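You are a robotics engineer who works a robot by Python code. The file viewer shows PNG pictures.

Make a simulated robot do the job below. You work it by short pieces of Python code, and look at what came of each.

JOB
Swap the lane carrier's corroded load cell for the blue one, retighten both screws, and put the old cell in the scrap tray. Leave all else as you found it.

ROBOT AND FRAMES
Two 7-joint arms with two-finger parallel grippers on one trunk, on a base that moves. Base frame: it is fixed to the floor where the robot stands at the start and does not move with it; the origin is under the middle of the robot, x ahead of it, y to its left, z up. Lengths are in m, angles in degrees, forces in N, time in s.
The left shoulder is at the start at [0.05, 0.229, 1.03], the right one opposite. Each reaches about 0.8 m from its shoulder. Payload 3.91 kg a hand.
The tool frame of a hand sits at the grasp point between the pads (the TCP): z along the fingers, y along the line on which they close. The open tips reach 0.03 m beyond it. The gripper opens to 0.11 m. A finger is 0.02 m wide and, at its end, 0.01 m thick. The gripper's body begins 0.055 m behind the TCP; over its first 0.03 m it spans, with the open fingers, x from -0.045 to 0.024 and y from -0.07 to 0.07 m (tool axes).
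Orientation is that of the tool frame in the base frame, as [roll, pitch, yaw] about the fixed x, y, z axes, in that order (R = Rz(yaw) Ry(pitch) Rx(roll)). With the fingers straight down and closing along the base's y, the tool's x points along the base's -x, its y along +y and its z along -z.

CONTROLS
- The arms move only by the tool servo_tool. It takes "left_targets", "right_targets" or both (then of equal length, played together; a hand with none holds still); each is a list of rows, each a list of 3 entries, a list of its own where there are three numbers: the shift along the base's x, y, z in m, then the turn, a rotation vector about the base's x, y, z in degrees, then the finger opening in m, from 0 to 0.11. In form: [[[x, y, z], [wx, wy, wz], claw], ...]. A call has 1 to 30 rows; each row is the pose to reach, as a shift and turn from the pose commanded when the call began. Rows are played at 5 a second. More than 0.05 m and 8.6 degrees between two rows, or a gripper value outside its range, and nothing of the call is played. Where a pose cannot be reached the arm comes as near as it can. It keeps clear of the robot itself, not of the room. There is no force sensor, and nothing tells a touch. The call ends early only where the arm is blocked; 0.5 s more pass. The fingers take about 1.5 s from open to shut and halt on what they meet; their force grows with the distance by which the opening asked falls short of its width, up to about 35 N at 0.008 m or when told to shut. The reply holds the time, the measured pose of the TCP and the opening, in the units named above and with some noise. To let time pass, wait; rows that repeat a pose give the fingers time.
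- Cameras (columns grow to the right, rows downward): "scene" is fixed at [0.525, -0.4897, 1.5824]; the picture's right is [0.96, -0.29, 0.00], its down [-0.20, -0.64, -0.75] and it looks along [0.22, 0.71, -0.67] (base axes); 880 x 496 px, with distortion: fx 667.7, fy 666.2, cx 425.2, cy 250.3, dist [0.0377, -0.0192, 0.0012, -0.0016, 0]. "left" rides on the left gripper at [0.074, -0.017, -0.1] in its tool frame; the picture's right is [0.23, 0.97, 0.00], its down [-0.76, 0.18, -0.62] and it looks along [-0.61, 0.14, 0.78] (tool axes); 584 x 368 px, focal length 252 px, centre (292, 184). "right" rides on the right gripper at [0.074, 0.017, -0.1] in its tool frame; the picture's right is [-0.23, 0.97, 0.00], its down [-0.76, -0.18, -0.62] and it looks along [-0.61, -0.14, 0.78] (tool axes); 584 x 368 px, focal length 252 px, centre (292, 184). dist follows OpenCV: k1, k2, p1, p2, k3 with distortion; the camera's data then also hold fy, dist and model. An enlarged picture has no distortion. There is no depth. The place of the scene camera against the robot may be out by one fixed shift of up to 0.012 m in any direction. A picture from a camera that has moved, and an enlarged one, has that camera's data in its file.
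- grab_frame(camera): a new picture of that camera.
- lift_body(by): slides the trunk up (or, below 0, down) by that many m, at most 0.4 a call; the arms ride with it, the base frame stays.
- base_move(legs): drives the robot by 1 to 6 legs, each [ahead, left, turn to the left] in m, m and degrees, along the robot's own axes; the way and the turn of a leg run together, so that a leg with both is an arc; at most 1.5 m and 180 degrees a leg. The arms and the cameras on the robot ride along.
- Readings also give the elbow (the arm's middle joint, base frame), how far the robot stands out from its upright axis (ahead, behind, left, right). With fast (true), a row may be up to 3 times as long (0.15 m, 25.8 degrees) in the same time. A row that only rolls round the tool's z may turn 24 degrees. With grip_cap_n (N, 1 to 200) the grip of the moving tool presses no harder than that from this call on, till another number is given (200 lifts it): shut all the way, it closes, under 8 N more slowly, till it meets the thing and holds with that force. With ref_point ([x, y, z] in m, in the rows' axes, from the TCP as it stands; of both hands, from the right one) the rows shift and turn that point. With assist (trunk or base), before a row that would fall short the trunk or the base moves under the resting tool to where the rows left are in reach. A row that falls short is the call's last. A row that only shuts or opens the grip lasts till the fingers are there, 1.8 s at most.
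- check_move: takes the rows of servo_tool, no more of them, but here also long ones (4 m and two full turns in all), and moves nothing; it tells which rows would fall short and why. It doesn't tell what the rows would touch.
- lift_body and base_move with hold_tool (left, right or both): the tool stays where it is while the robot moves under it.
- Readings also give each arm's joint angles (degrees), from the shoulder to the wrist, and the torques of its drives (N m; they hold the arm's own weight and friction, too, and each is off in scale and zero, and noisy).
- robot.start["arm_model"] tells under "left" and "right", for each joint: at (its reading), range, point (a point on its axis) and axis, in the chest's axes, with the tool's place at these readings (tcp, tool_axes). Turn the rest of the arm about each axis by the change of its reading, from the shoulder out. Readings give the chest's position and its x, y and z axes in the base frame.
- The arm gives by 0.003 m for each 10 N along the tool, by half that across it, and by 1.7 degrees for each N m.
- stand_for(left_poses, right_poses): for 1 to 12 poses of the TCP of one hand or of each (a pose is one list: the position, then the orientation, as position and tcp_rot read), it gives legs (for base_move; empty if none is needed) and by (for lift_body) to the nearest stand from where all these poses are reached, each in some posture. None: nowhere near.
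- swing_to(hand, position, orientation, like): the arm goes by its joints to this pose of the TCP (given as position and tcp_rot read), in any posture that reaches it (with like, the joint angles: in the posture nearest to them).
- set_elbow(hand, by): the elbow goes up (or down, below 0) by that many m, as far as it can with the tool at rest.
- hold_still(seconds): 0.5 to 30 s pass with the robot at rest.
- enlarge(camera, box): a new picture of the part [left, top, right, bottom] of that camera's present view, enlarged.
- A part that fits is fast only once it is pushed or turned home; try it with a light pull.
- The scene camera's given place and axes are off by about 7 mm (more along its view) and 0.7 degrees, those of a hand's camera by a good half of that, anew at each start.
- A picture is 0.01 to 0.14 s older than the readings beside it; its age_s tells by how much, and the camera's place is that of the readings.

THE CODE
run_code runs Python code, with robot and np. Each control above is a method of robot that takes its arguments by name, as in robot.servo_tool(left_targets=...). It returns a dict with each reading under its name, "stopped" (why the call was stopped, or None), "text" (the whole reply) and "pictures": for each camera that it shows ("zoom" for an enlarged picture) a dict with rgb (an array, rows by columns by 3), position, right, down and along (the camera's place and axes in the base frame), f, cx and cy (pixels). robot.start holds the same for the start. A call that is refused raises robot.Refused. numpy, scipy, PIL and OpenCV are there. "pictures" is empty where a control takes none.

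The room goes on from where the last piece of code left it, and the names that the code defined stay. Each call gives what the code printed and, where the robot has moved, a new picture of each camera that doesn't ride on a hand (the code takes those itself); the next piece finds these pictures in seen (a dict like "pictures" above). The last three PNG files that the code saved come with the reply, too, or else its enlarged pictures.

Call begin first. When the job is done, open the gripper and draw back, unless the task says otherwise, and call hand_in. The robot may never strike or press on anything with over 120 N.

Request:
begin()

```text
The code runs in /workdir/runs/start0.
time: 0.0
left_position: [0.3121, 0.277, 1.1296]
left_tcp_rot: [179.9, 0.0, 180.0]
left_finger_gap: 0.11
left_joint angles: [-8.1, 128.8, 45.5, 107.4, -41.4, 104.2, -137.1]
left_joint torques: [5.9, 5.83, 3.61, -3.53, 0.07, -0.01, -0.02]
left_elbow: [0.0931, 0.4631, 1.2314]
right_position: [0.4071, -0.0939, 1.0803]
right_tcp_rot: [180.0, 0.0, 179.9]
right_finger_gap: 0.1098
right_joint angles: [115.4, 27.2, -78.4, 92.7, -64.8, 110.8, -107.4]
right_joint torques: [12.33, -0.39, 6.35, -3.1, 0.25, 0.04, 0.11]
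right_elbow: [0.304, -0.3532, 1.1539]
trunk travel left (down, up): [-0.25, 0.253]
robot x, y, heading: [-0.0015, -0.0005, -0.2]
stands out: [0.451, 0.295, 0.536, 0.418]
chest position: [0.0006, -0.0006, 1.0306]
chest axes: [[1.0, 0.0, 0.0], [0.0, 1.0, 0.0], [0.0, 0.0, 1.0]]
at 0 s; pictures: scene
```

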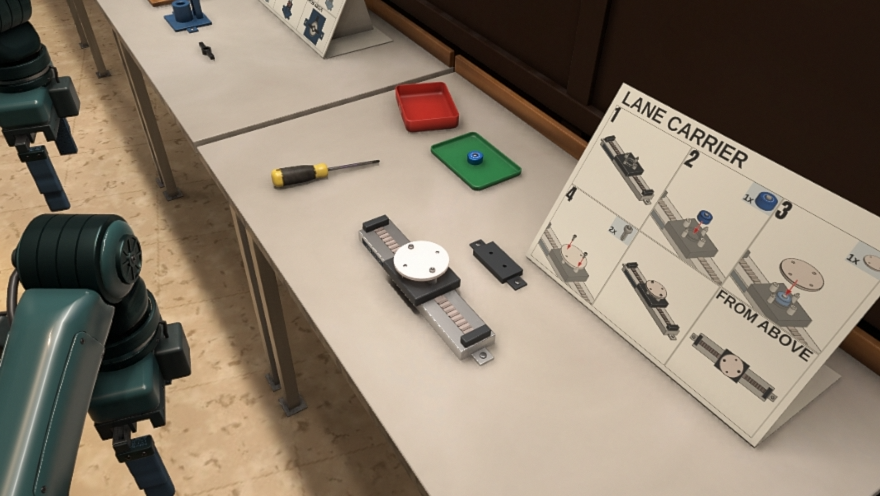

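```python
import numpy as np, cv2
from PIL import Image
print(robot.start.keys())
print(robot.start['arm_model'])
p=robot.start['pictures']['scene']
print({k:v for k,v in p.items() if k!='rgb'})
def save(pic,name):
    Image.fromarray(pic['rgb'] if isinstance(pic,dict) else pic).save(name)
for n,b in [('a',[520,70,880,450]),('b',[340,200,540,380]),('c',[260,70,540,210])]:
    r=robot.enlarge(camera='scene',box=b)
    save(r['pictures']['zoom'],n+'.png')
    print(r['pictures']['zoom']['rgb'].shape)
print(r['text'])
```

```text
dict_keys(['stopped', 'text', 'time', 'left_position', 'left_tcp_rot', 'left_finger_gap', 'left_joint angles', 'left_joint torques', 'left_elbow', 'right_position', 'right_tcp_rot', 'right_finger_gap', 'right_joint angles', 'right_joint torques', 'right_elbow', 'trunk travel left (down, up)', 'robot x, y, heading', 'stands out', 'chest position', 'chest axes', 'pictures', 'arm_model'])
{'left': {'at': [-8.08, 128.75, 45.52, 107.42, -41.39, 104.24, -137.07], 'range': [[-66.0, 170.0], [-23.0, 147.0], [-147.0, 147.0], [2.0, 144.0], [-164.0, 164.0], [-115.0, 115.0], [-172.0, 172.0]], 'point': [[0.05, 0.1646, 0.0], [0.05, 0.229, 0.0], [0.0582, 0.3015, 0.0576], [0.0927, 0.4618, 0.2012], [0.1672, 0.4107, 0.2393], [0.3121, 0.2762, 0.2896], [0.3121, 0.2761, 0.2346]], 'axis': [[0.0, -1.0, 0.0], [0.9901, 0.0, -0.1405], [-0.088, -0.7799, -0.6197], [0.6296, 0.4386, -0.6413], [-0.7102, 0.6595, -0.2462], [0.6806, 0.7327, -0.0007], [0.0003, 0.0006, 1.0]], 'slides': [False, False, False, False, False, False, False], 'tcp': [0.312, 0.2761, 0.0996], 'tool_axes': [[-1.0, -0.0008, 0.0003], [-0.0008, 1.0, -0.0006], [-0.0003, -0.0006, -1.0]]}, 'right': {'at': [115.37, 27.2, -78.38, 92.68, -64.8, 110.83, -107.4], 'range': [[-66.0, 170.0], [-23.0, 147.0], [-147.0, 147.0],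 [2.0, 144.0], [-164.0, 164.0], [-115.0, 115.0], [-172.0, 172.0]], 'point': [[0.05, -0.1646, 0.0], [0.05, -0.229, 0.0], [0.1247, -0.2715, 0.0354], [0.3055, -0.3533, 0.1256], [0.3487, -0.276, 0.1677], [0.4059, -0.0941, 0.2403], [0.4059, -0.0941, 0.1853]], 'axis': [[0.0, -1.0, 0.0], [0.4285, 0.0, -0.9035], [0.8036, -0.4571, 0.3811], [-0.503, -0.1792, 0.8455], [0.2802, 0.8916, 0.3557], [-0.954, 0.2999, -0.0003], [0.0003, 0.0, -1.0]], 'slides': [False, False, False, False, False, False, False], 'tcp': [0.406, -0.0941, 0.0503], 'tool_axes': [[-1.0, 0.0009, -0.0003], [0.0009, 1.0, 0.0], [0.0003, 0.0, -1.0]]}}
{'position': array([ 0.525 , -0.4897,  1.5824]), 'right': array([ 0.9556, -0.2948,  0.    ]), 'down': array([-0.1962, -0.6359, -0.7464]), 'along': array([ 0.2201,  0.7132, -0.6655]), 'f': 667.7, 'cx': 425.2, 'cy': 250.3, 'fy': 666.2, 'dist': array([ 0.0377, -0.0192,  0.0012, -0.0016,  0.    ]), 'model': 'radial', 'age_s': 0.086}
(497, 880, 3)
(497, 880, 3)
(497, 880, 3)
3.15 times; it has an f, cx and cy of its own
at 0 s; pictures: a.png, b.png, c.png
```

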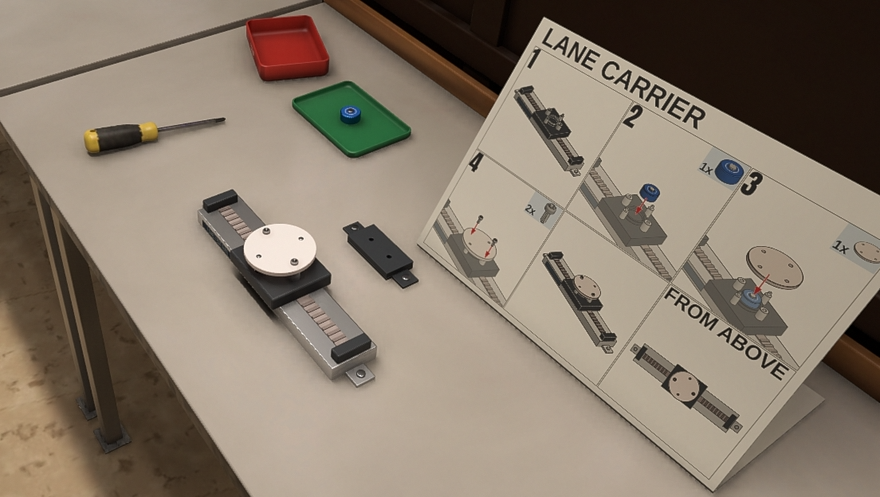

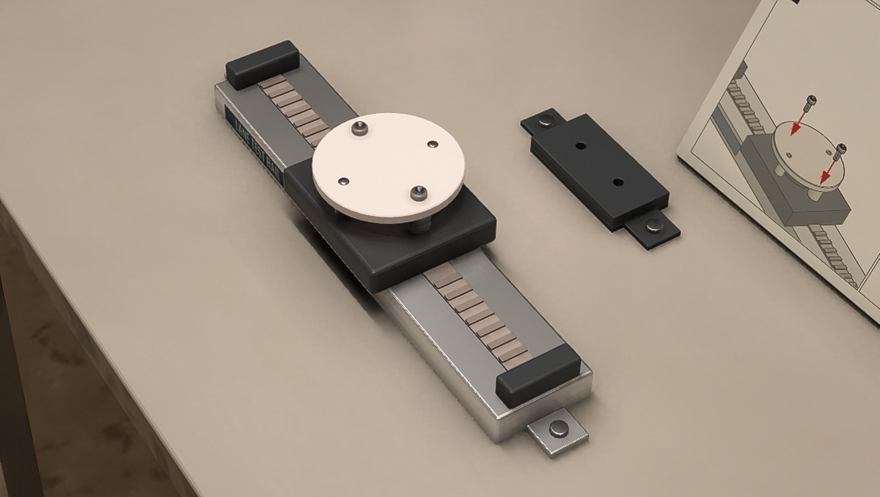

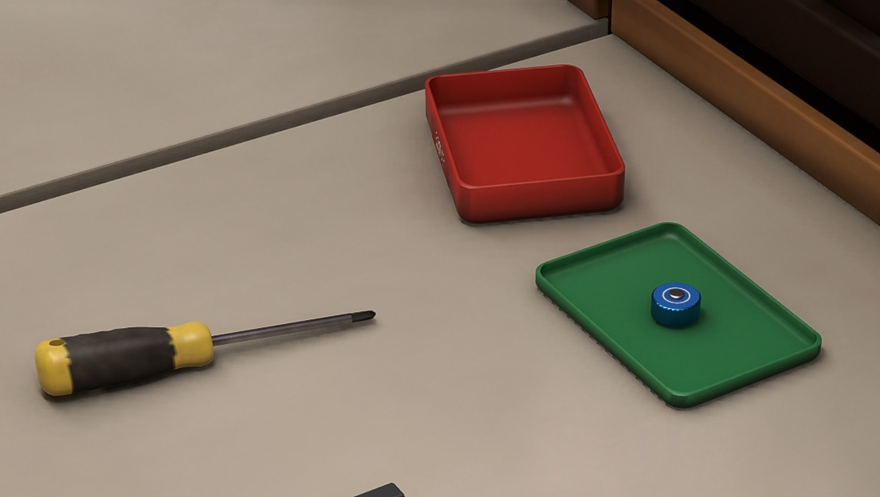

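```python
for n,b in [('a',[640,150,790,290]),('b',[720,200,880,350]),('c',[375,230,475,300])]:
    r=robot.enlarge(camera='scene',box=b)
    save(r['pictures']['zoom'],n+'.png')
```

```text
at 0 s; pictures: a.png, b.png, c.png
```

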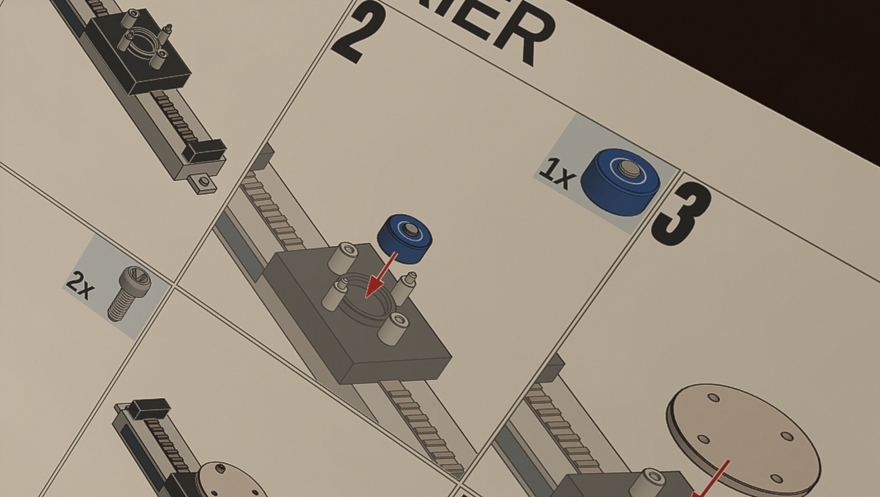

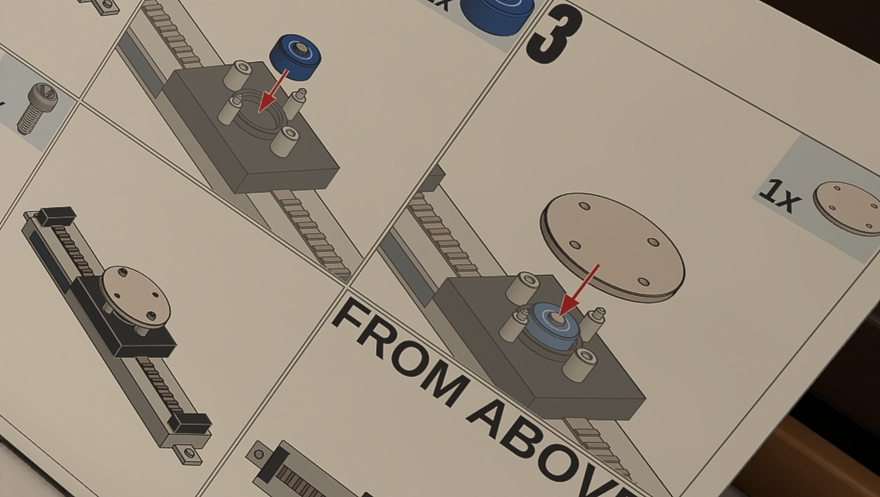

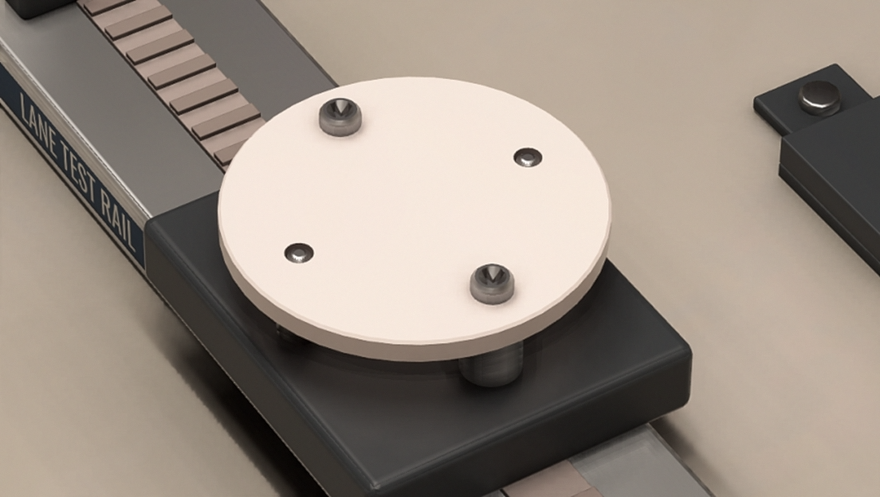

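```python
for n,b in [('a',[530,180,660,310]),('b',[580,100,700,220]),('c',[610,250,800,420])]:
    r=robot.enlarge(camera='scene',box=b)
    save(r['pictures']['zoom'],n+'.png')
```

```text
at 0 s; pictures: a.png, b.png, c.png
```

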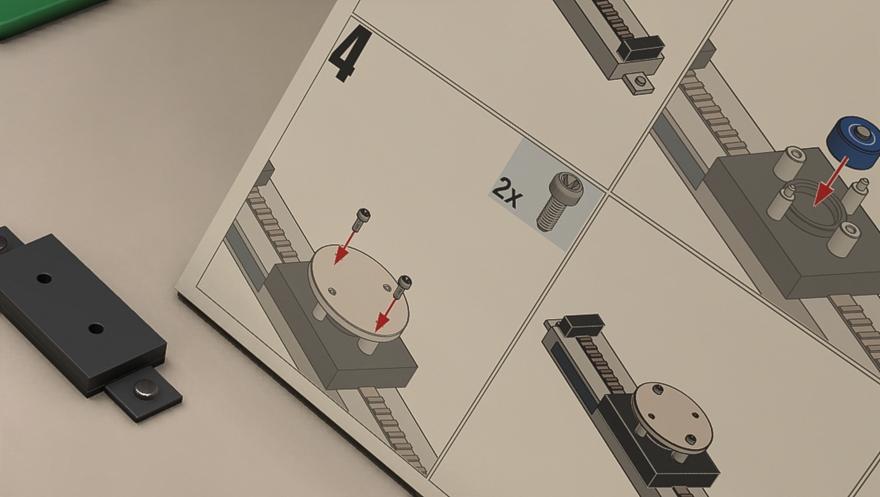

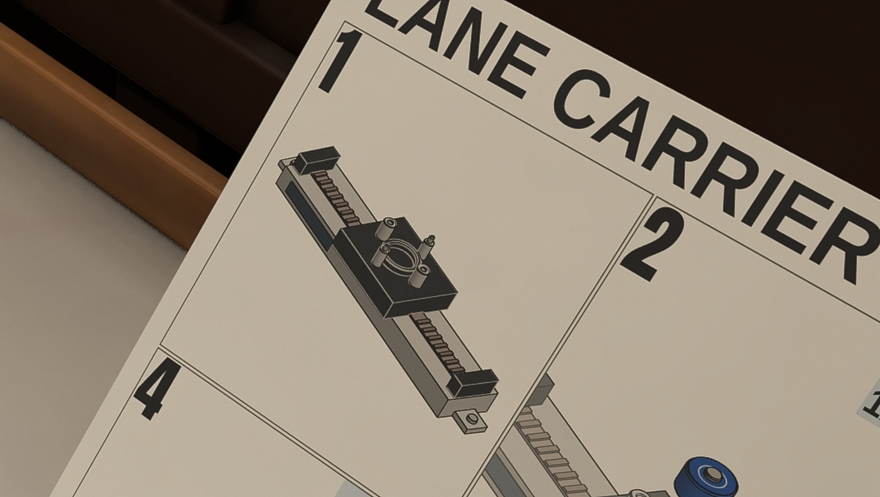

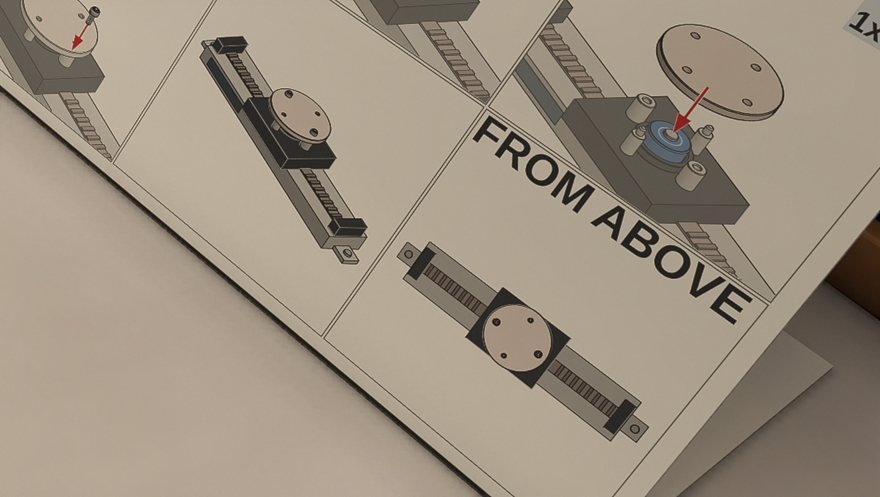

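```python
from scipy.spatial.transform import Rotation as Rot
def ray(p,u,v):
    if 'dist' in p and p.get('dist') is not None and np.any(p['dist']):
        K=np.array([[p['f'],0,p['cx']],[0,p.get('fy',p['f']),p['cy']],[0,0,1]])
        x,y=cv2.undistortPoints(np.array([[[u,v]]],float),K,np.array(p['dist']))[0,0]
    else:
        x=(u-p['cx'])/p['f']; y=(v-p['cy'])/p.get('fy',p['f'])
    d=np.array(p['along'])+x*np.array(p['right'])+y*np.array(p['down'])
    return np.array(p['position']),d/np.linalg.norm(d)
def onz(p,u,v,z):
    o,d=ray(p,u,v); return o+d*(z-o[2])/d[2]
def proj(p,X):
    d=np.array(X)-p['position']; 
    x=d@p['right']/(d@p['along']); y=d@p['down']/(d@p['along'])
    if 'dist' in p and p.get('dist') is not None and np.any(p['dist']):
        k1,k2,p1,p2,k3=p['dist']; r2=x*x+y*y; s=1+k1*r2+k2*r2*r2
        x,y=x*s+2*p1*x*y+p2*(r2+2*x*x), y*s+p1*(r2+2*y*y)+2*p2*x*y
    return np.array([p['cx']+p['f']*x,p['cy']+p.get('fy',p['f'])*y])
def tri(rays):
    A=np.zeros((3,3));b=np.zeros(3)
    for o,d in rays:
        M=np.eye(3)-np.outer(d,d);A+=M;b+=M@o
    X=np.linalg.solve(A,b)
    return X,[np.linalg.norm(np.cross(X-o,d)) for o,d in rays]
np.set_printoptions(precision=4,suppress=True)
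S0=robot.start['pictures']['scene']
rl=robot.grab_frame(camera='left'); rr=robot.grab_frame(camera='right')
save(rl['pictures']['left'],'a.png'); save(rr['pictures']['right'],'b.png')
print({k:v for k,v in rr['pictures']['right'].items() if k!='rgb'})
print(rr['text'])
for z in [0.7,0.75,0.8,0.85]:
    print(z,[onz(S0,u,v,z) for u,v in [(421,258),(300,176),(475,157),(427,108),(497,265),(197,146),(428,495)]])
```

```text
{'position': array([ 0.3334, -0.076 ,  1.1798]), 'right': array([0.2278, 0.9737, 0.0013]), 'down': array([ 0.7603, -0.1787,  0.6245]), 'along': array([ 0.6082, -0.1413, -0.7811]), 'f': 252.4, 'cx': 292.0, 'cy': 184.0, 'age_s': 0.026}
taken
0.7 [array([0.8023, 0.4367, 0.7   ]), array([0.6208, 0.7817, 0.7   ]), array([1.0265, 0.7376, 0.7   ]), array([0.9863, 0.9886, 0.7   ]), array([0.9372, 0.374 , 0.7   ]), array([0.4063, 0.9764, 0.7   ]), array([ 0.6686, -0.0384,  0.7   ])]
0.75 [array([0.7866, 0.3842, 0.75  ]), array([0.6153, 0.7097, 0.75  ]), array([0.9981, 0.6681, 0.75  ]), array([0.9601, 0.9049, 0.75  ]), array([0.9138, 0.325 , 0.75  ]), array([0.413 , 0.8933, 0.75  ]), array([ 0.6605, -0.064 ,  0.75  ])]
0.8 [array([0.7708, 0.3317, 0.8   ]), array([0.6099, 0.6376, 0.8   ]), array([0.9697, 0.5985, 0.8   ]), array([0.934 , 0.8211, 0.8   ]), array([0.8905, 0.2761, 0.8   ]), array([0.4197, 0.8102, 0.8   ]), array([ 0.6523, -0.0896,  0.8   ])]
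0.85 [array([0.7551, 0.2792, 0.85  ]), array([0.6045, 0.5656, 0.85  ]), array([0.9413, 0.529 , 0.85  ]), array([0.9078, 0.7373, 0.85  ]), array([0.8671, 0.2272, 0.85  ]), array([0.4265, 0.7272, 0.85  ]), array([ 0.6442, -0.1151,  0.85  ])]
at 0 s; pictures: a.png, b.png
```

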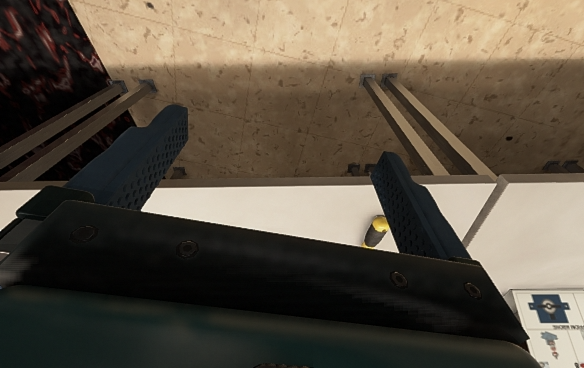

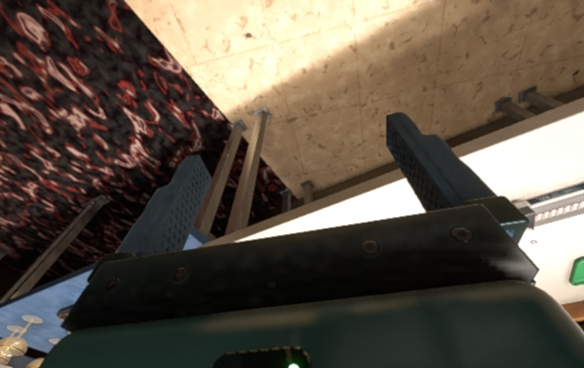

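```python
L0=rl['pictures']['left']
print(tri([ray(S0,197,147),ray(L0,497,183)]))
print(tri([ray(S0,277,178),ray(L0,380,222)]))
r=robot.enlarge(camera='left',box=[340,150,560,290]); save(r['pictures']['zoom'],'a.png')
r=robot.enlarge(camera='scene',box=[170,110,400,230]); save(r['pictures']['zoom'],'b.png')
```

```text
(array([0.4291, 0.6817, 0.8736]), [np.float64(0.00152838361278947), np.float64(0.0015283836127896423)])
(array([0.5593, 0.5123, 0.888 ]), [np.float64(0.0027107439164936074), np.float64(0.0027107439164936638)])
at 0 s; pictures: a.png, b.png
```

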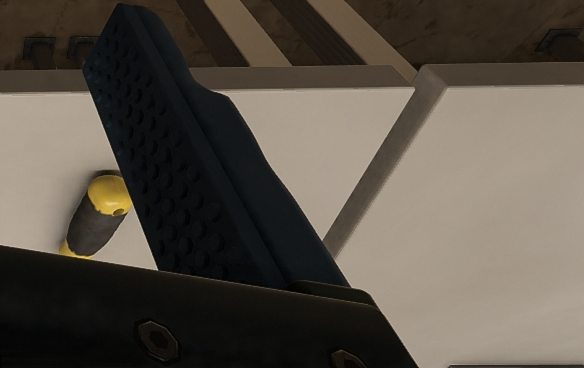

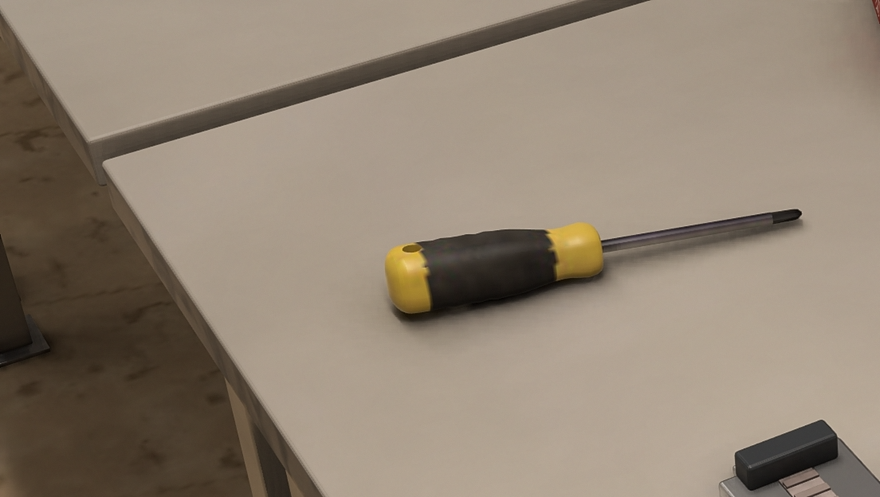

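```python
zt=0.872
for n,(u,v,dz) in dict(platter=(421,258,.055),sd_end=(273,179,.014),sd_tip=(379,161,.004),blue=(475,155,.015),red=(427,108,.01),park=(497,262,.015),edge1=(197,147,0),edge2=(428,495,0),railA=(376,222,.03),railB=(476,335,.03),cardL=(527,257,0),cardR=(755,446,0),cardTop=(625,84,.2)).items():
    print(n,onz(S0,u,v,zt+dz))
```

```text
platter [0.7309 0.1983 0.927 ]
sd_end [0.5534 0.5186 0.886 ]
sd_tip [0.7503 0.5331 0.876 ]
blue [0.9226 0.4838 0.887 ]
red [0.8911 0.6837 0.882 ]
park [0.8523 0.1972 0.887 ]
edge1 [0.4292 0.687  0.872 ]
edge2 [ 0.6406 -0.1264  0.872 ]
railA [0.6947 0.3282 0.902 ]
railB [0.7647 0.0562 0.902 ]
cardL [0.909 0.209 0.872]
cardR [ 1.0331 -0.1806  0.872 ]
cardTop [1.1145 0.3439 1.072 ]
at 0 s; pictures: none, as the robot has not moved
```

```python
import time
rs=[robot.hold_still(seconds=0.5) for i in range(8)]
for k in ['left_position','left_tcp_rot','right_position','right_tcp_rot','robot x, y, heading','chest position','left_joint angles','left_joint torques','left_finger_gap']:
    a=np.array([r[k] for r in rs]); print(k,a.mean(0),a.std(0))
AM=robot.start['arm_model']
def fk(hand,q,full=False):
    m=AM[hand]; R=np.eye(3); t=np.zeros(3); pts=[];axs=[]
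    for i in range(7):
        a=np.array(m['axis'][i]);a=a/np.linalg.norm(a); p=np.array(m['point'][i])
        pts.append(R@p+t);axs.append(R@a)
        Ri=Rot.from_rotvec(a*np.radians(q[i]-m['at'][i])).as_matrix()
        t=R@(p-Ri@p)+t; R=R@Ri
    P=R@np.array(m['tcp'])+t; RR=R@np.array(m['tool_axes']).T
    return (P,RR,np.array(pts),np.array(axs)) if full else (P,RR)
print(fk('left',rs[-1]['left_joint angles']))
print(rs[-1]['text'])
```

```text
left_position [0.3121 0.277  1.1295] [0. 0. 0.]
left_tcp_rot [179.9   0.  180. ] [0. 0. 0.]
right_position [ 0.4071 -0.0939  1.0803] [0. 0. 0.]
right_tcp_rot [180.    0.  179.9] [0. 0. 0.]
robot x, y, heading [-0.0015 -0.0005 -0.2   ] [0. 0. 0.]
chest position [ 0.0006 -0.0006  1.0306] [0. 0. 0.]
left_joint angles [  -8.1    128.725   45.5    107.4    -41.4    104.2   -137.1  ] [0.     0.0433 0.     0.     0.     0.     0.    ]
left_joint torques [ 5.8613  5.8487  3.6525 -3.55    0.065  -0.02   -0.0075] [0.053  0.0925 0.063  0.0412 0.0132 0.0087 0.0066]
left_finger_gap 0.11 0.0
(array([0.3122, 0.2762, 0.0995]), array([[-1.    , -0.0009, -0.0001],
       [-0.0009,  1.    , -0.002 ],
       [ 0.0001, -0.002 , -1.    ]]))
time: 4.1
left_position: [0.3121, 0.277, 1.1295]
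left_tcp_rot: [179.9, 0.0, 180.0]
left_finger_gap: 0.11
left_joint angles: [-8.1, 128.7, 45.5, 107.4, -41.4, 104.2, -137.1]
left_joint torques: [5.91, 5.96, 3.61, -3.6, 0.08, -0.03, -0.02]
left_elbow: [0.0931, 0.4631, 1.2314]
right_position: [0.4071, -0.0939, 1.0803]
right_tcp_rot: [180.0, 0.0, 179.9]
right_finger_gap: 0.1098
right_joint angles: [115.4, 27.2, -78.4, 92.7, -64.8, 110.8, -107.4]
right_joint torques: [12.52, -0.58, 6.13, -2.95, 0.24, 0.04, 0.14]
right_elbow: [0.304, -0.3532, 1.1539]
trunk travel left (down, up): [-0.25, 0.253]
robot x, y, heading: [-0.0015, -0.0005, -0.2]
stands out: [0.451, 0.295, 0.536, 0.418]
chest position: [0.0006, -0.0006, 1.0306]
chest axes: [[1.0, 0.0, 0.0], [0.0, 1.0, 0.0], [0.0, 0.0, 1.0]]
at 4 s; pictures: scene
```

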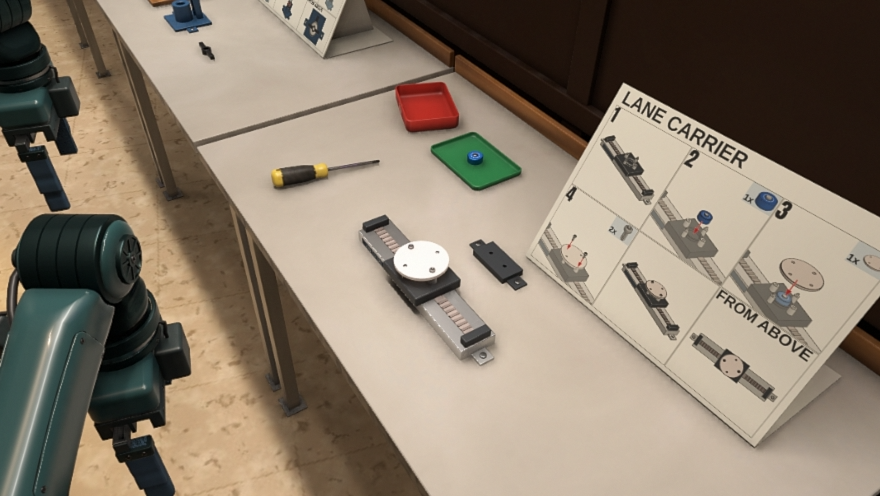

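```python
def Rrpy(rpy): return Rot.from_euler('xyz',rpy,degrees=True).as_matrix()
def rpy(R): return Rot.from_matrix(R).as_euler('xyz',degrees=True)
def Rz(a): return Rot.from_euler('z',a,degrees=True).as_matrix()
def Ry(a): return Rot.from_euler('y',a,degrees=True).as_matrix()
def Rx(a): return Rot.from_euler('x',a,degrees=True).as_matrix()
RD=np.diag([-1.,1,-1])
def down(yaw,tilt=0): # tilt>0: fingers lean forward (away from the camera side)
    return Rz(yaw)@Ry(-tilt)@RD
ST={'r':rs[-1]}
CMD={}; GRIP={'left':0.11,'right':0.11}
def pose(h,r=None):
    r=r or ST['r']; return np.array(r[h+'_position']),Rrpy(r[h+'_tcp_rot'])
def sync(h=None):
    for k in ([h] if h else ['left','right']): CMD[k]=pose(k)
sync()
def upd(r):
    if 'left_position' in r: ST['r']=r
    return r
def show(h=None):
    r=ST['r']
    for k in ([h] if h else ['left','right']):
        print(k,np.array(r[k+'_position']),r[k+'_tcp_rot'],'gap',r[k+'_finger_gap'],'q',r[k+'_joint angles'],'err mm',np.round((pose(k)[0]-CMD[k][0])*1000,1))
def rows_to(h,wps,step=0.03,astep=7.0):
    p0,R0=CMD[h]; p,R=p0,R0; rows=[]
    for (p1,R1,g) in wps:
        rv=Rot.from_matrix(R1@R.T).as_rotvec()
        n=max(1,int(np.ceil(max(np.linalg.norm(p1-p)/step,np.degrees(np.linalg.norm(rv))/astep)-1e-9)))
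        for i in range(1,n+1):
            rows.append((p+(p1-p)*i/n,Rot.from_rotvec(rv*i/n).as_matrix()@R,g))
        p,R=p1,R1
    return rows
def fmt(h,rows):
    p0,R0=CMD[h]
    return [[(p-p0).tolist(),np.degrees(Rot.from_matrix(R@R0.T).as_rotvec()).tolist(),float(g)] for p,R,g in rows]
def play(h,rows,**kw):
    i=0
    while i<len(rows):
        n=1
        while n<30 and i+n<len(rows) and Rot.from_matrix(rows[i+n][1]@CMD[h][1].T).magnitude()<np.radians(176): n+=1
        ch=rows[i:i+n]; i+=n
        r=upd(robot.servo_tool(**{h+'_targets':fmt(h,ch)},**kw))
        GRIP[h]=ch[-1][2]
        e=np.linalg.norm(pose(h)[0]-ch[-1][0])
        if r['stopped'] or e>0.008:
            print('STOPPED/short',r['stopped'],e); print(r['text']); sync(h); raise RuntimeError('stopped')
        CMD[h]=(ch[-1][0].copy(),ch[-1][1].copy())
    return r
def go(h,p=None,R=None,g=None,d=None,step=0.03,astep=7.0,**kw):
    p=CMD[h][0].copy() if p is None else np.array(p,float)
    if d is not None: p=p+np.array(d)
    R=CMD[h][1] if R is None else R
    g=GRIP[h] if g is None else g
    return play(h,rows_to(h,[(p,R,g)],step,astep),**kw)
def roll(h,deg,astep=20,dz=0,**kw):
    # turn about the tool's own z (positive = clockwise seen from behind the hand)
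    p,R=CMD[h]; n=int(np.ceil(abs(deg)/astep))
    return play(h,[(p+np.array([0,0,dz*i/n]),R@Rz(deg*i/n),GRIP[h]) for i in range(1,n+1)],**kw)
def grab(c,name=None):
    p=robot.grab_frame(camera=c)['pictures'][c]
    if name: save(p,name)
    return p
def zoom(c,box,name=None):
    p=robot.enlarge(camera=c,box=[int(round(b)) for b in box])['pictures']['zoom']
    if name: save(p,name)
    return p
def zoomat(c,X,k=6,name=None):
    p=grab(c); u,v=proj(p,X); H,W=p['rgb'].shape[:2]; w,h=W/k/2,H/k/2
    u=np.clip(u,w,W-w);v=np.clip(v,h,H-h)
    return zoom(c,[u-w,v-h,u+w,v+h],name)
r=upd(robot.lift_body(by=0.1)); sync(); show()
roll('right',-160); show('right')
B=grab('right','a.png')
```

```text
left [0.3131 0.277  1.23  ] [-180.0, 0.0, -179.9] gap 0.11 q [-8.1, 128.8, 45.7, 107.1, -41.3, 104.5, -137.1] err mm [0. 0. 0.]
right [ 0.4059 -0.0934  1.1799] [180.0, 0.0, 179.9] gap 0.1098 q [115.6, 27.1, -78.5, 92.5, -64.7, 110.9, -107.5] err mm [0. 0. 0.]
right [ 0.4037 -0.0936  1.1797] [-179.9, 0.1, -112.4] gap 0.1098 q [110.0, 26.2, -71.4, 93.4, -68.6, 114.9, -172.6] err mm [-2.2 -0.2 -0.2]
at 7 s; pictures: scene, a.png
```

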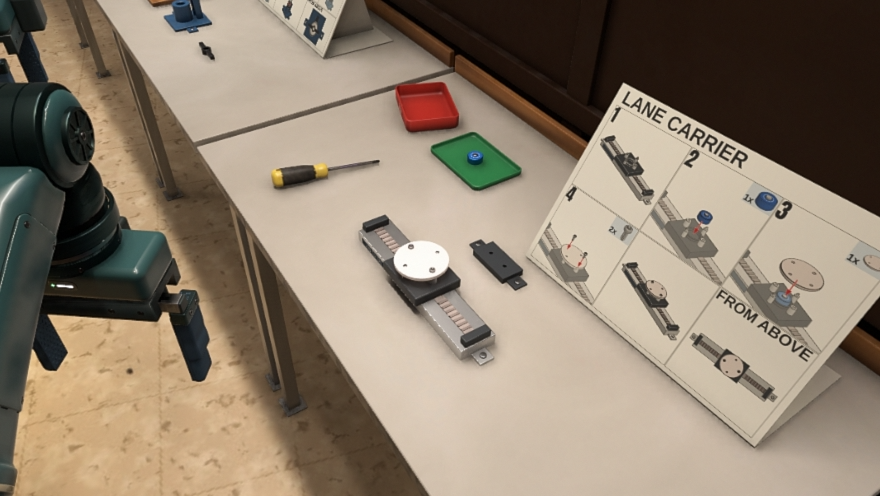

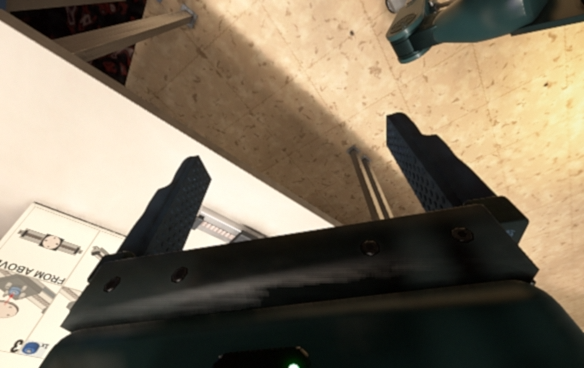

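```python
print(ST['r']['text']); print(ST['r']['stopped'])
def play(h,rows,**kw):
    i=0
    while i<len(rows):
        n=1
        while n<30 and i+n<len(rows) and Rot.from_matrix(rows[i+n][1]@CMD[h][1].T).magnitude()<np.radians(176) and Rot.from_matrix(rows[i+n][1]@CMD[h][1].T).magnitude()>=Rot.from_matrix(rows[i+n-1][1]@CMD[h][1].T).magnitude()-0.3: n+=1
        ch=rows[i:i+n]; i+=n
        r=upd(robot.servo_tool(**{h+'_targets':fmt(h,ch)},**kw))
        GRIP[h]=ch[-1][2]
        e=np.linalg.norm(pose(h)[0]-ch[-1][0]); ea=np.degrees(Rot.from_matrix(pose(h)[1]@ch[-1][1].T).magnitude())
        if r['stopped'] or e>0.008 or ea>4:
            print('STOPPED/short',r['stopped'],e,ea); print(r['text']); sync(h); raise RuntimeError('stopped')
        CMD[h]=(ch[-1][0].copy(),ch[-1][1].copy())
    return r
sync('right')
roll('right',20); show('right'); print(rpy(CMD['right'][1]))
```

```text
time: 7.2
left_position: [0.3118, 0.2764, 1.2305]
left_tcp_rot: [179.9, 0.0, 180.0]
left_finger_gap: 0.11
left_joint angles: [-8.1, 128.5, 45.5, 107.8, -41.6, 104.0, -136.9]
left_joint torques: [5.65, 5.43, 3.58, -3.54, 0.07, 0.02, -0.02]
left_elbow: [0.0943, 0.4618, 1.3344]
right_position: [0.4037, -0.0936, 1.1797]
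right_tcp_rot: [-179.9, 0.1, -112.4]
right_finger_gap: 0.1098
right_joint angles: [110.0, 26.2, -71.4, 93.4, -68.6, 114.9, -172.6]
right_joint torques: [12.78, -0.94, 5.76, -2.42, 0.29, 0.04, 0.17]
right_elbow: [0.3175, -0.3498, 1.2354]
right hand out of reach, approached as far as the arm can: row 4 (row 4: joint 6, 7 at its end (1 is at the shoulder); short by 0.003 m and 12.0 degrees)
right joints allow a turn about the tool's z of: [360.0, 0.0]
trunk travel left (down, up): [-0.35, 0.153]
robot x, y, heading: [-0.0015, -0.0005, -0.2]
stands out: [0.473, 0.295, 0.537, 0.416]
chest position: [-0.001, 0.0009, 1.1331]
chest axes: [[1.0, 0.0, 0.0003], [0.0, 1.0, 0.0], [-0.0003, 0.0, 1.0]]
None
right [ 0.4034 -0.093   1.1801] [180.0, 0.0, -132.4] gap 0.1098 q [117.2, 27.5, -80.9, 93.3, -63.3, 109.1, -155.2] err mm [-0.3  0.6  0.4]
[-179.9402    0.1282 -132.4   ]
at 8 s; pictures: scene
```

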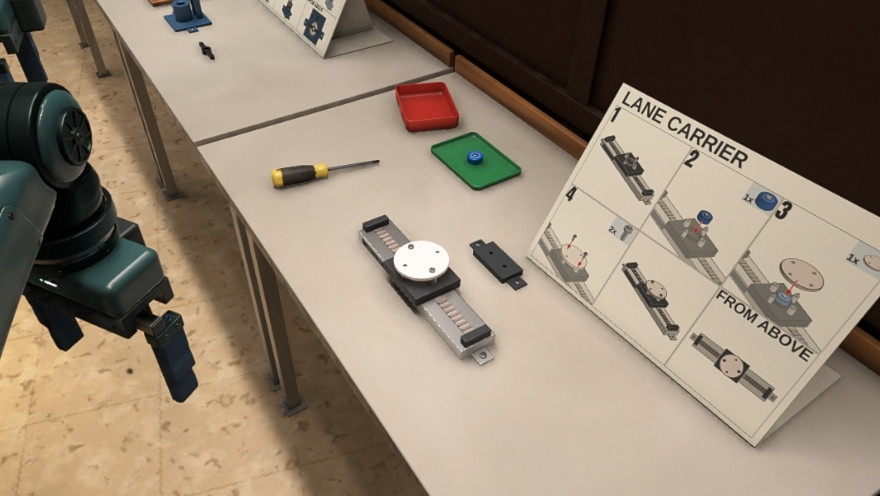

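```python
roll('right',200); show('right'); 
B=grab('right','a.png')
print(ST['r']['text'])
```

```text
right [ 0.4033 -0.093   1.1797] [179.9, 0.1, 27.5] gap 0.1098 q [146.6, 22.3, -120.6, 93.2, -39.5, 87.1, 27.3] err mm [-0.4  0.6  0. ]
time: 10.7
left_position: [0.312, 0.2765, 1.2306]
left_tcp_rot: [-180.0, 0.0, 180.0]
left_finger_gap: 0.11
left_joint angles: [-8.1, 128.7, 45.6, 107.4, -41.4, 104.3, -137.0]
left_joint torques: [6.12, 6.24, 3.63, -3.57, 0.05, -0.05, -0.01]
left_elbow: [0.0933, 0.4629, 1.3304]
right_position: [0.4033, -0.093, 1.1797]
right_tcp_rot: [179.9, 0.1, 27.5]
right_finger_gap: 0.1098
right_joint angles: [146.6, 22.3, -120.6, 93.2, -39.5, 87.1, 27.3]
right_joint torques: [10.26, 0.19, 4.77, -5.29, 0.14, 0.0, 0.08]
right_elbow: [0.2201, -0.3318, 1.3652]
right joints allow a turn about the tool's z of: [160.0, -220.0]
trunk travel left (down, up): [-0.35, 0.153]
robot x, y, heading: [-0.0015, -0.0005, -0.2]
stands out: [0.501, 0.295, 0.536, 0.401]
chest position: [-0.0008, 0.0007, 1.1286]
chest axes: [[1.0, 0.0, 0.0001], [0.0, 1.0, -0.0001], [-0.0001, 0.0001, 1.0]]
at 11 s; pictures: scene, a.png
```

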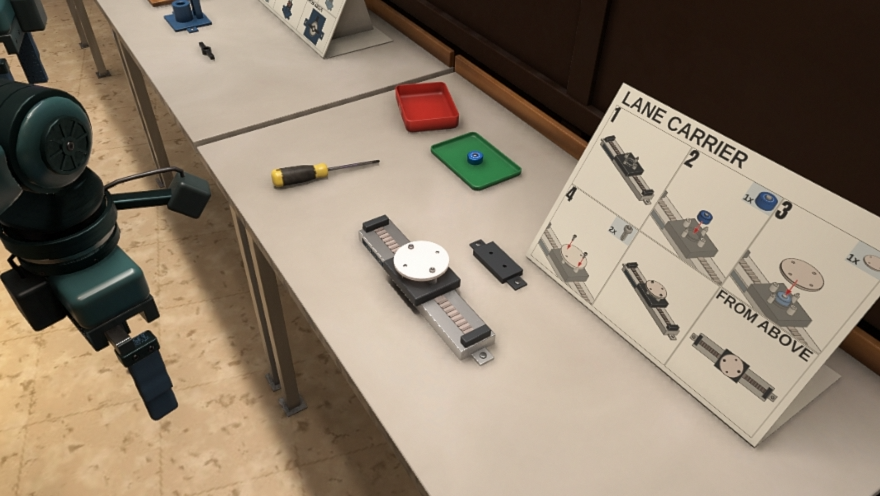

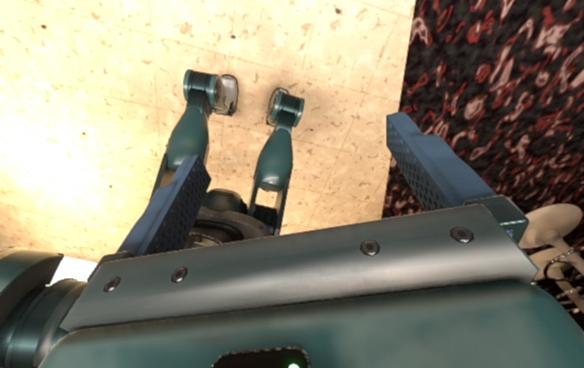

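```python
p,R=CMD['right']
go('right',d=[0,0,0],R=down(180,-10)); B1=grab('right','a.png'); show('right')
go('right',d=[0,0.10,-0.05],R=down(180,-0)); B2=grab('right','b.png'); show('right')
zoom('right',[130,50,400,260],'c.png')
```

```text
right [ 0.4033 -0.0938  1.1787] [179.9, -10.0, -0.1] gap 0.1098 q [150.0, 24.7, -120.2, 100.6, -46.6, 80.2, 59.7] err mm [-0.4 -0.2 -1. ]
right [0.4002 0.0081 1.1279] [179.8, 0.2, -0.4] gap 0.1098 q [139.1, 7.9, -116.3, 88.9, -40.1, 79.7, 64.4] err mm [-3.5  1.7 -1.8]
at 13 s; pictures: scene, a.png, b.png, c.png
```

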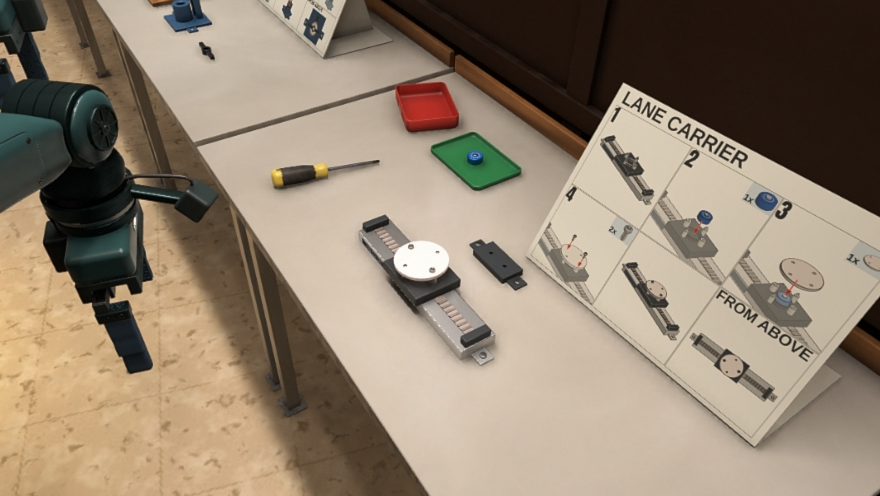

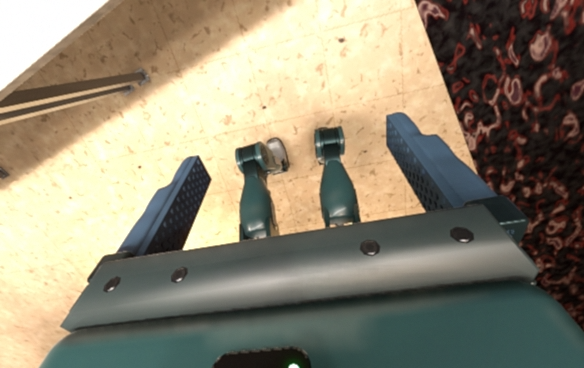

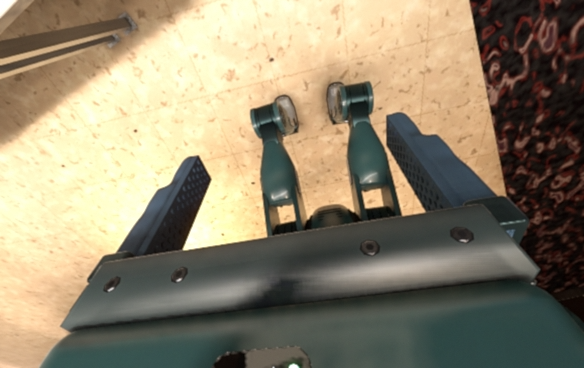

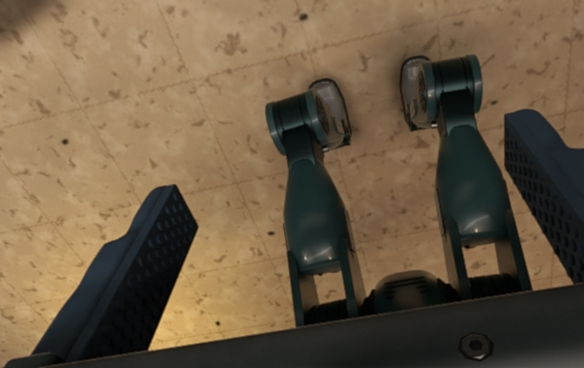

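```python
upd(robot.hold_still(seconds=1)); show('right')
go('right',d=[-0.03,0,0.0],R=down(180,25)); B3=grab('right','a.png'); show('right')
go('right',d=[0.0,-0.15,0.0],R=down(160,25)); B4=grab('right','b.png'); show('right')
print(ST['r']['text'])
```

```text
right [0.3998 0.0082 1.1277] [179.8, 0.0, -0.3] gap 0.1098 q [139.2, 8.0, -116.3, 89.2, -40.2, 79.5, 64.5] err mm [-3.9  1.8 -2. ]
right [0.3719 0.0077 1.1293] [180.0, 25.1, 0.2] gap 0.1098 q [130.1, 6.4, -114.5, 78.6, -25.3, 95.7, 60.2] err mm [-1.8  1.3 -0.4]
right [ 0.3757 -0.1413  1.129 ] [-179.7, 25.1, -19.8] gap 0.1098 q [137.7, 32.8, -124.5, 95.5, -28.5, 93.1, 67.4] err mm [ 2.   2.3 -0.7]
time: 17.0
left_position: [0.3121, 0.2764, 1.2306]
left_tcp_rot: [-180.0, 0.0, 180.0]
left_finger_gap: 0.11
left_joint angles: [-8.1, 128.7, 45.6, 107.4, -41.4, 104.3, -137.0]
left_joint torques: [5.88, 6.33, 3.64, -3.5, 0.01, -0.01, 0.0]
left_elbow: [0.0933, 0.4629, 1.3304]
right_position: [0.3757, -0.1413, 1.129]
right_tcp_rot: [-179.7, 25.1, -19.8]
right_finger_gap: 0.1098
right_joint angles: [137.7, 32.8, -124.5, 95.5, -28.5, 93.1, 67.4]
right_joint torques: [11.3, -2.53, 5.55, -4.27, 0.61, 0.29, 0.17]
right_elbow: [0.2394, -0.3834, 1.3239]
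right joints allow a turn about the tool's z of: [120.0, -260.0]
trunk travel left (down, up): [-0.35, 0.153]
robot x, y, heading: [-0.0015, -0.0005, -0.2]
stands out: [0.509, 0.295, 0.536, 0.456]
chest position: [-0.0007, 0.0006, 1.1286]
chest axes: [[1.0, 0.0, -0.0001], [0.0, 1.0, 0.0], [0.0001, 0.0, 1.0]]
at 17 s; pictures: scene, a.png, b.png
```

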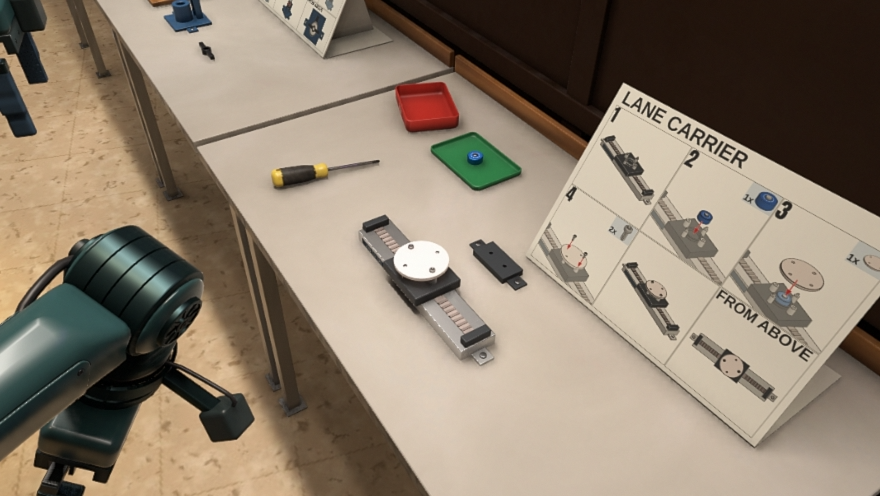

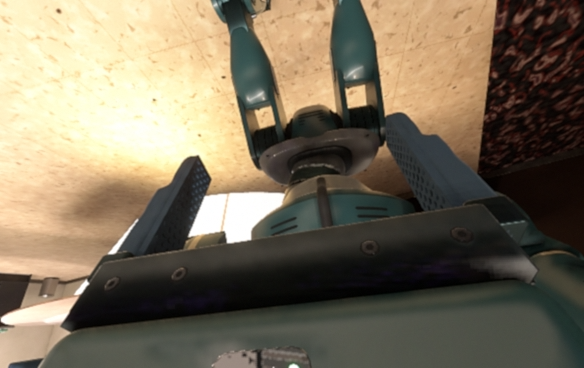

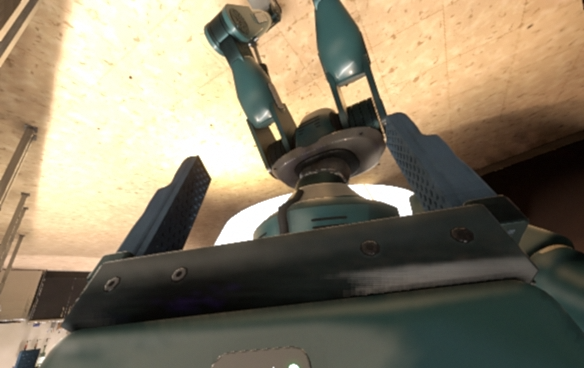

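```python
go('right',R=down(160,0)); roll('right',-110); show('right')
go('right',p=[0.33,-0.25,1.15]); 
go('left',p=[0.33,0.28,1.17]); show()
TH=14.6; nv=np.array([np.cos(np.radians(TH)),np.sin(np.radians(TH)),0]); tv=np.array([-nv[1],nv[0],0]); zv=np.array([0,0,1.])
def W(n,t,z): return n*nv+t*tv+z*zv
def toW(X): return np.array([X@nv,X@tv,X[2]])
r=upd(robot.base_move(legs=[[0,0,14.8],[0.29,0.07,0]])); sync(); print(r['text'])
```

```text
right [ 0.3733 -0.1427  1.1288] [179.9, 0.1, 90.2] gap 0.1098 q [130.2, 39.6, -102.1, 109.5, -56.6, 93.7, -22.6] err mm [-0.4  0.9 -0.9]
left [0.3279 0.2799 1.1687] [179.9, -0.1, 180.0] gap 0.11 q [-12.3, 125.2, 41.9, 114.6, -47.7, 96.2, -136.0] err mm [-2.1 -0.1 -1.3]
right [ 0.3301 -0.2505  1.1469] [-179.9, 0.2, 90.0] gap 0.1098 q [137.0, 60.4, -102.9, 117.9, -56.3, 104.3, -30.7] err mm [ 0.1 -0.5 -3.1]
time: 25.4
left_position: [0.5112, 0.4915, 1.1697]
left_tcp_rot: [-180.0, 0.0, -165.6]
left_finger_gap: 0.11
left_joint angles: [-12.2, 125.2, 41.9, 114.6, -47.7, 96.2, -136.0]
left_joint torques: [6.49, 5.58, 4.11, -3.27, 0.09, -0.02, 0.0]
left_elbow: [0.2463, 0.6261, 1.3145]
right_position: [0.6444, -0.0205, 1.1478]
right_tcp_rot: [-179.9, 0.2, 104.3]
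right_finger_gap: 0.1098
right_joint angles: [137.1, 60.4, -102.9, 117.9, -56.2, 104.3, -30.7]
right_joint torques: [8.64, -4.62, 5.63, -3.33, 0.29, 0.1, 0.16]
right_elbow: [0.5498, -0.2928, 1.254]
trunk travel left (down, up): [-0.351, 0.152]
robot x, y, heading: [0.2652, 0.1372, 14.5]
stands out: [0.401, 0.295, 0.549, 0.554]
chest position: [0.2616, 0.1399, 1.1309]
chest axes: [[0.9689, 0.2473, 0.0002], [-0.2473, 0.9689, 0.0], [-0.0002, -0.0001, 1.0]]
at 25 s; pictures: scene
```

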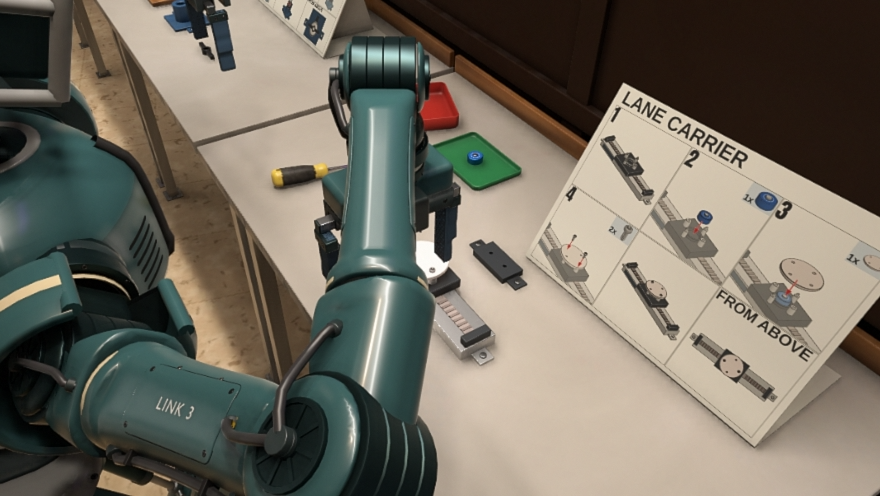

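```python
def chk(h,p,R,g=None):
    rows=rows_to(h,[(np.array(p),R,GRIP[h] if g is None else g)],step=0.15,astep=25)
    r=robot.check_move(**{h+'_targets':fmt(h,rows)}); print(r['text'])
def showW(h=None):
    r=ST['r']
    for k in ([h] if h else ['left','right']):
        print(k,'W',toW(np.array(r[k+'_position'])),r[k+'_tcp_rot'],'gap',r[k+'_finger_gap'],'q',r[k+'_joint angles'],'err mm',np.round(toW(pose(k)[0]-CMD[k][0])*1000,1))
chk('right',W(0.62,-0.48,1.08),down(TH-60))
go('right',W(0.62,-0.48,1.08),down(TH-60)); showW()
chk('left',W(0.76,0.05,1.06),down(TH-45))
```

```text
right hand would fall short: row 3 (row 3: joint 1, 6 at its end (1 is at the shoulder); short by 0.074 m and 8.0 degrees; another posture of the arm reaches the last pose; with assist the robot looks for a place from which the rows are in reach)
STOPPED/short None 0.07393729266967514 7.503153375808395
time: 28.6
left_position: [0.5117, 0.4918, 1.17]
left_tcp_rot: [-179.9, -0.1, -165.6]
left_finger_gap: 0.11
left_joint angles: [-12.2, 125.2, 42.0, 114.4, -47.6, 96.3, -136.1]
left_joint torques: [6.4, 6.34, 4.06, -2.96, -0.04, -0.11, 0.0]
left_elbow: [0.2463, 0.6261, 1.3145]
right_position: [0.7025, -0.2386, 1.0967]
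right_tcp_rot: [179.8, 0.1, 127.1]
right_finger_gap: 0.1098
right_joint angles: [159.2, 87.7, -131.6, 104.0, -80.6, 115.9, -95.3]
right_joint torques: [5.99, -10.92, 6.2, -1.54, 0.16, -0.02, 0.13]
right_elbow: [0.4642, -0.3671, 1.1536]
right hand out of reach, approached as far as the arm can: row 9 (row 9: joint 1, 6 at its end (1 is at the shoulder); short by 0.018 m and 2.0 degrees)
right joints allow a turn about the tool's z of: [260.0, -70.0]
trunk travel left (down, up): [-0.351, 0.152]
robot x, y, heading: [0.2655, 0.1374, 14.5]
stands out: [0.403, 0.295, 0.549, 0.594]
chest position: [0.263, 0.1392, 1.1318]
chest axes: [[0.9689, 0.2473, -0.0002], [-0.2473, 0.9689, 0.0], [0.0002, 0.0, 1.0]]
Traceback (most recent call last):
  File "code14", line 10, in <module>
    go('right',W(0.62,-0.48,1.08),down(TH-60)); showW()
    ~~^^^^^^^^^^^^^^^^^^^^^^^^^^^^^^^^^^^^^^^^
  File "code8", line 54, in go
    return play(h,rows_to(h,[(p,R,g)],step,astep),**kw)
  File "code9", line 13, in play
    print('STOPPED/short',r['stopped'],e,ea); print(r['text']); sync(h); raise RuntimeError('stopped')
                                                                         ^^^^^^^^^^^^^^^^^^^^^^^^^^^^^
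RuntimeError: stopped
at 29 s; pictures: scene
```

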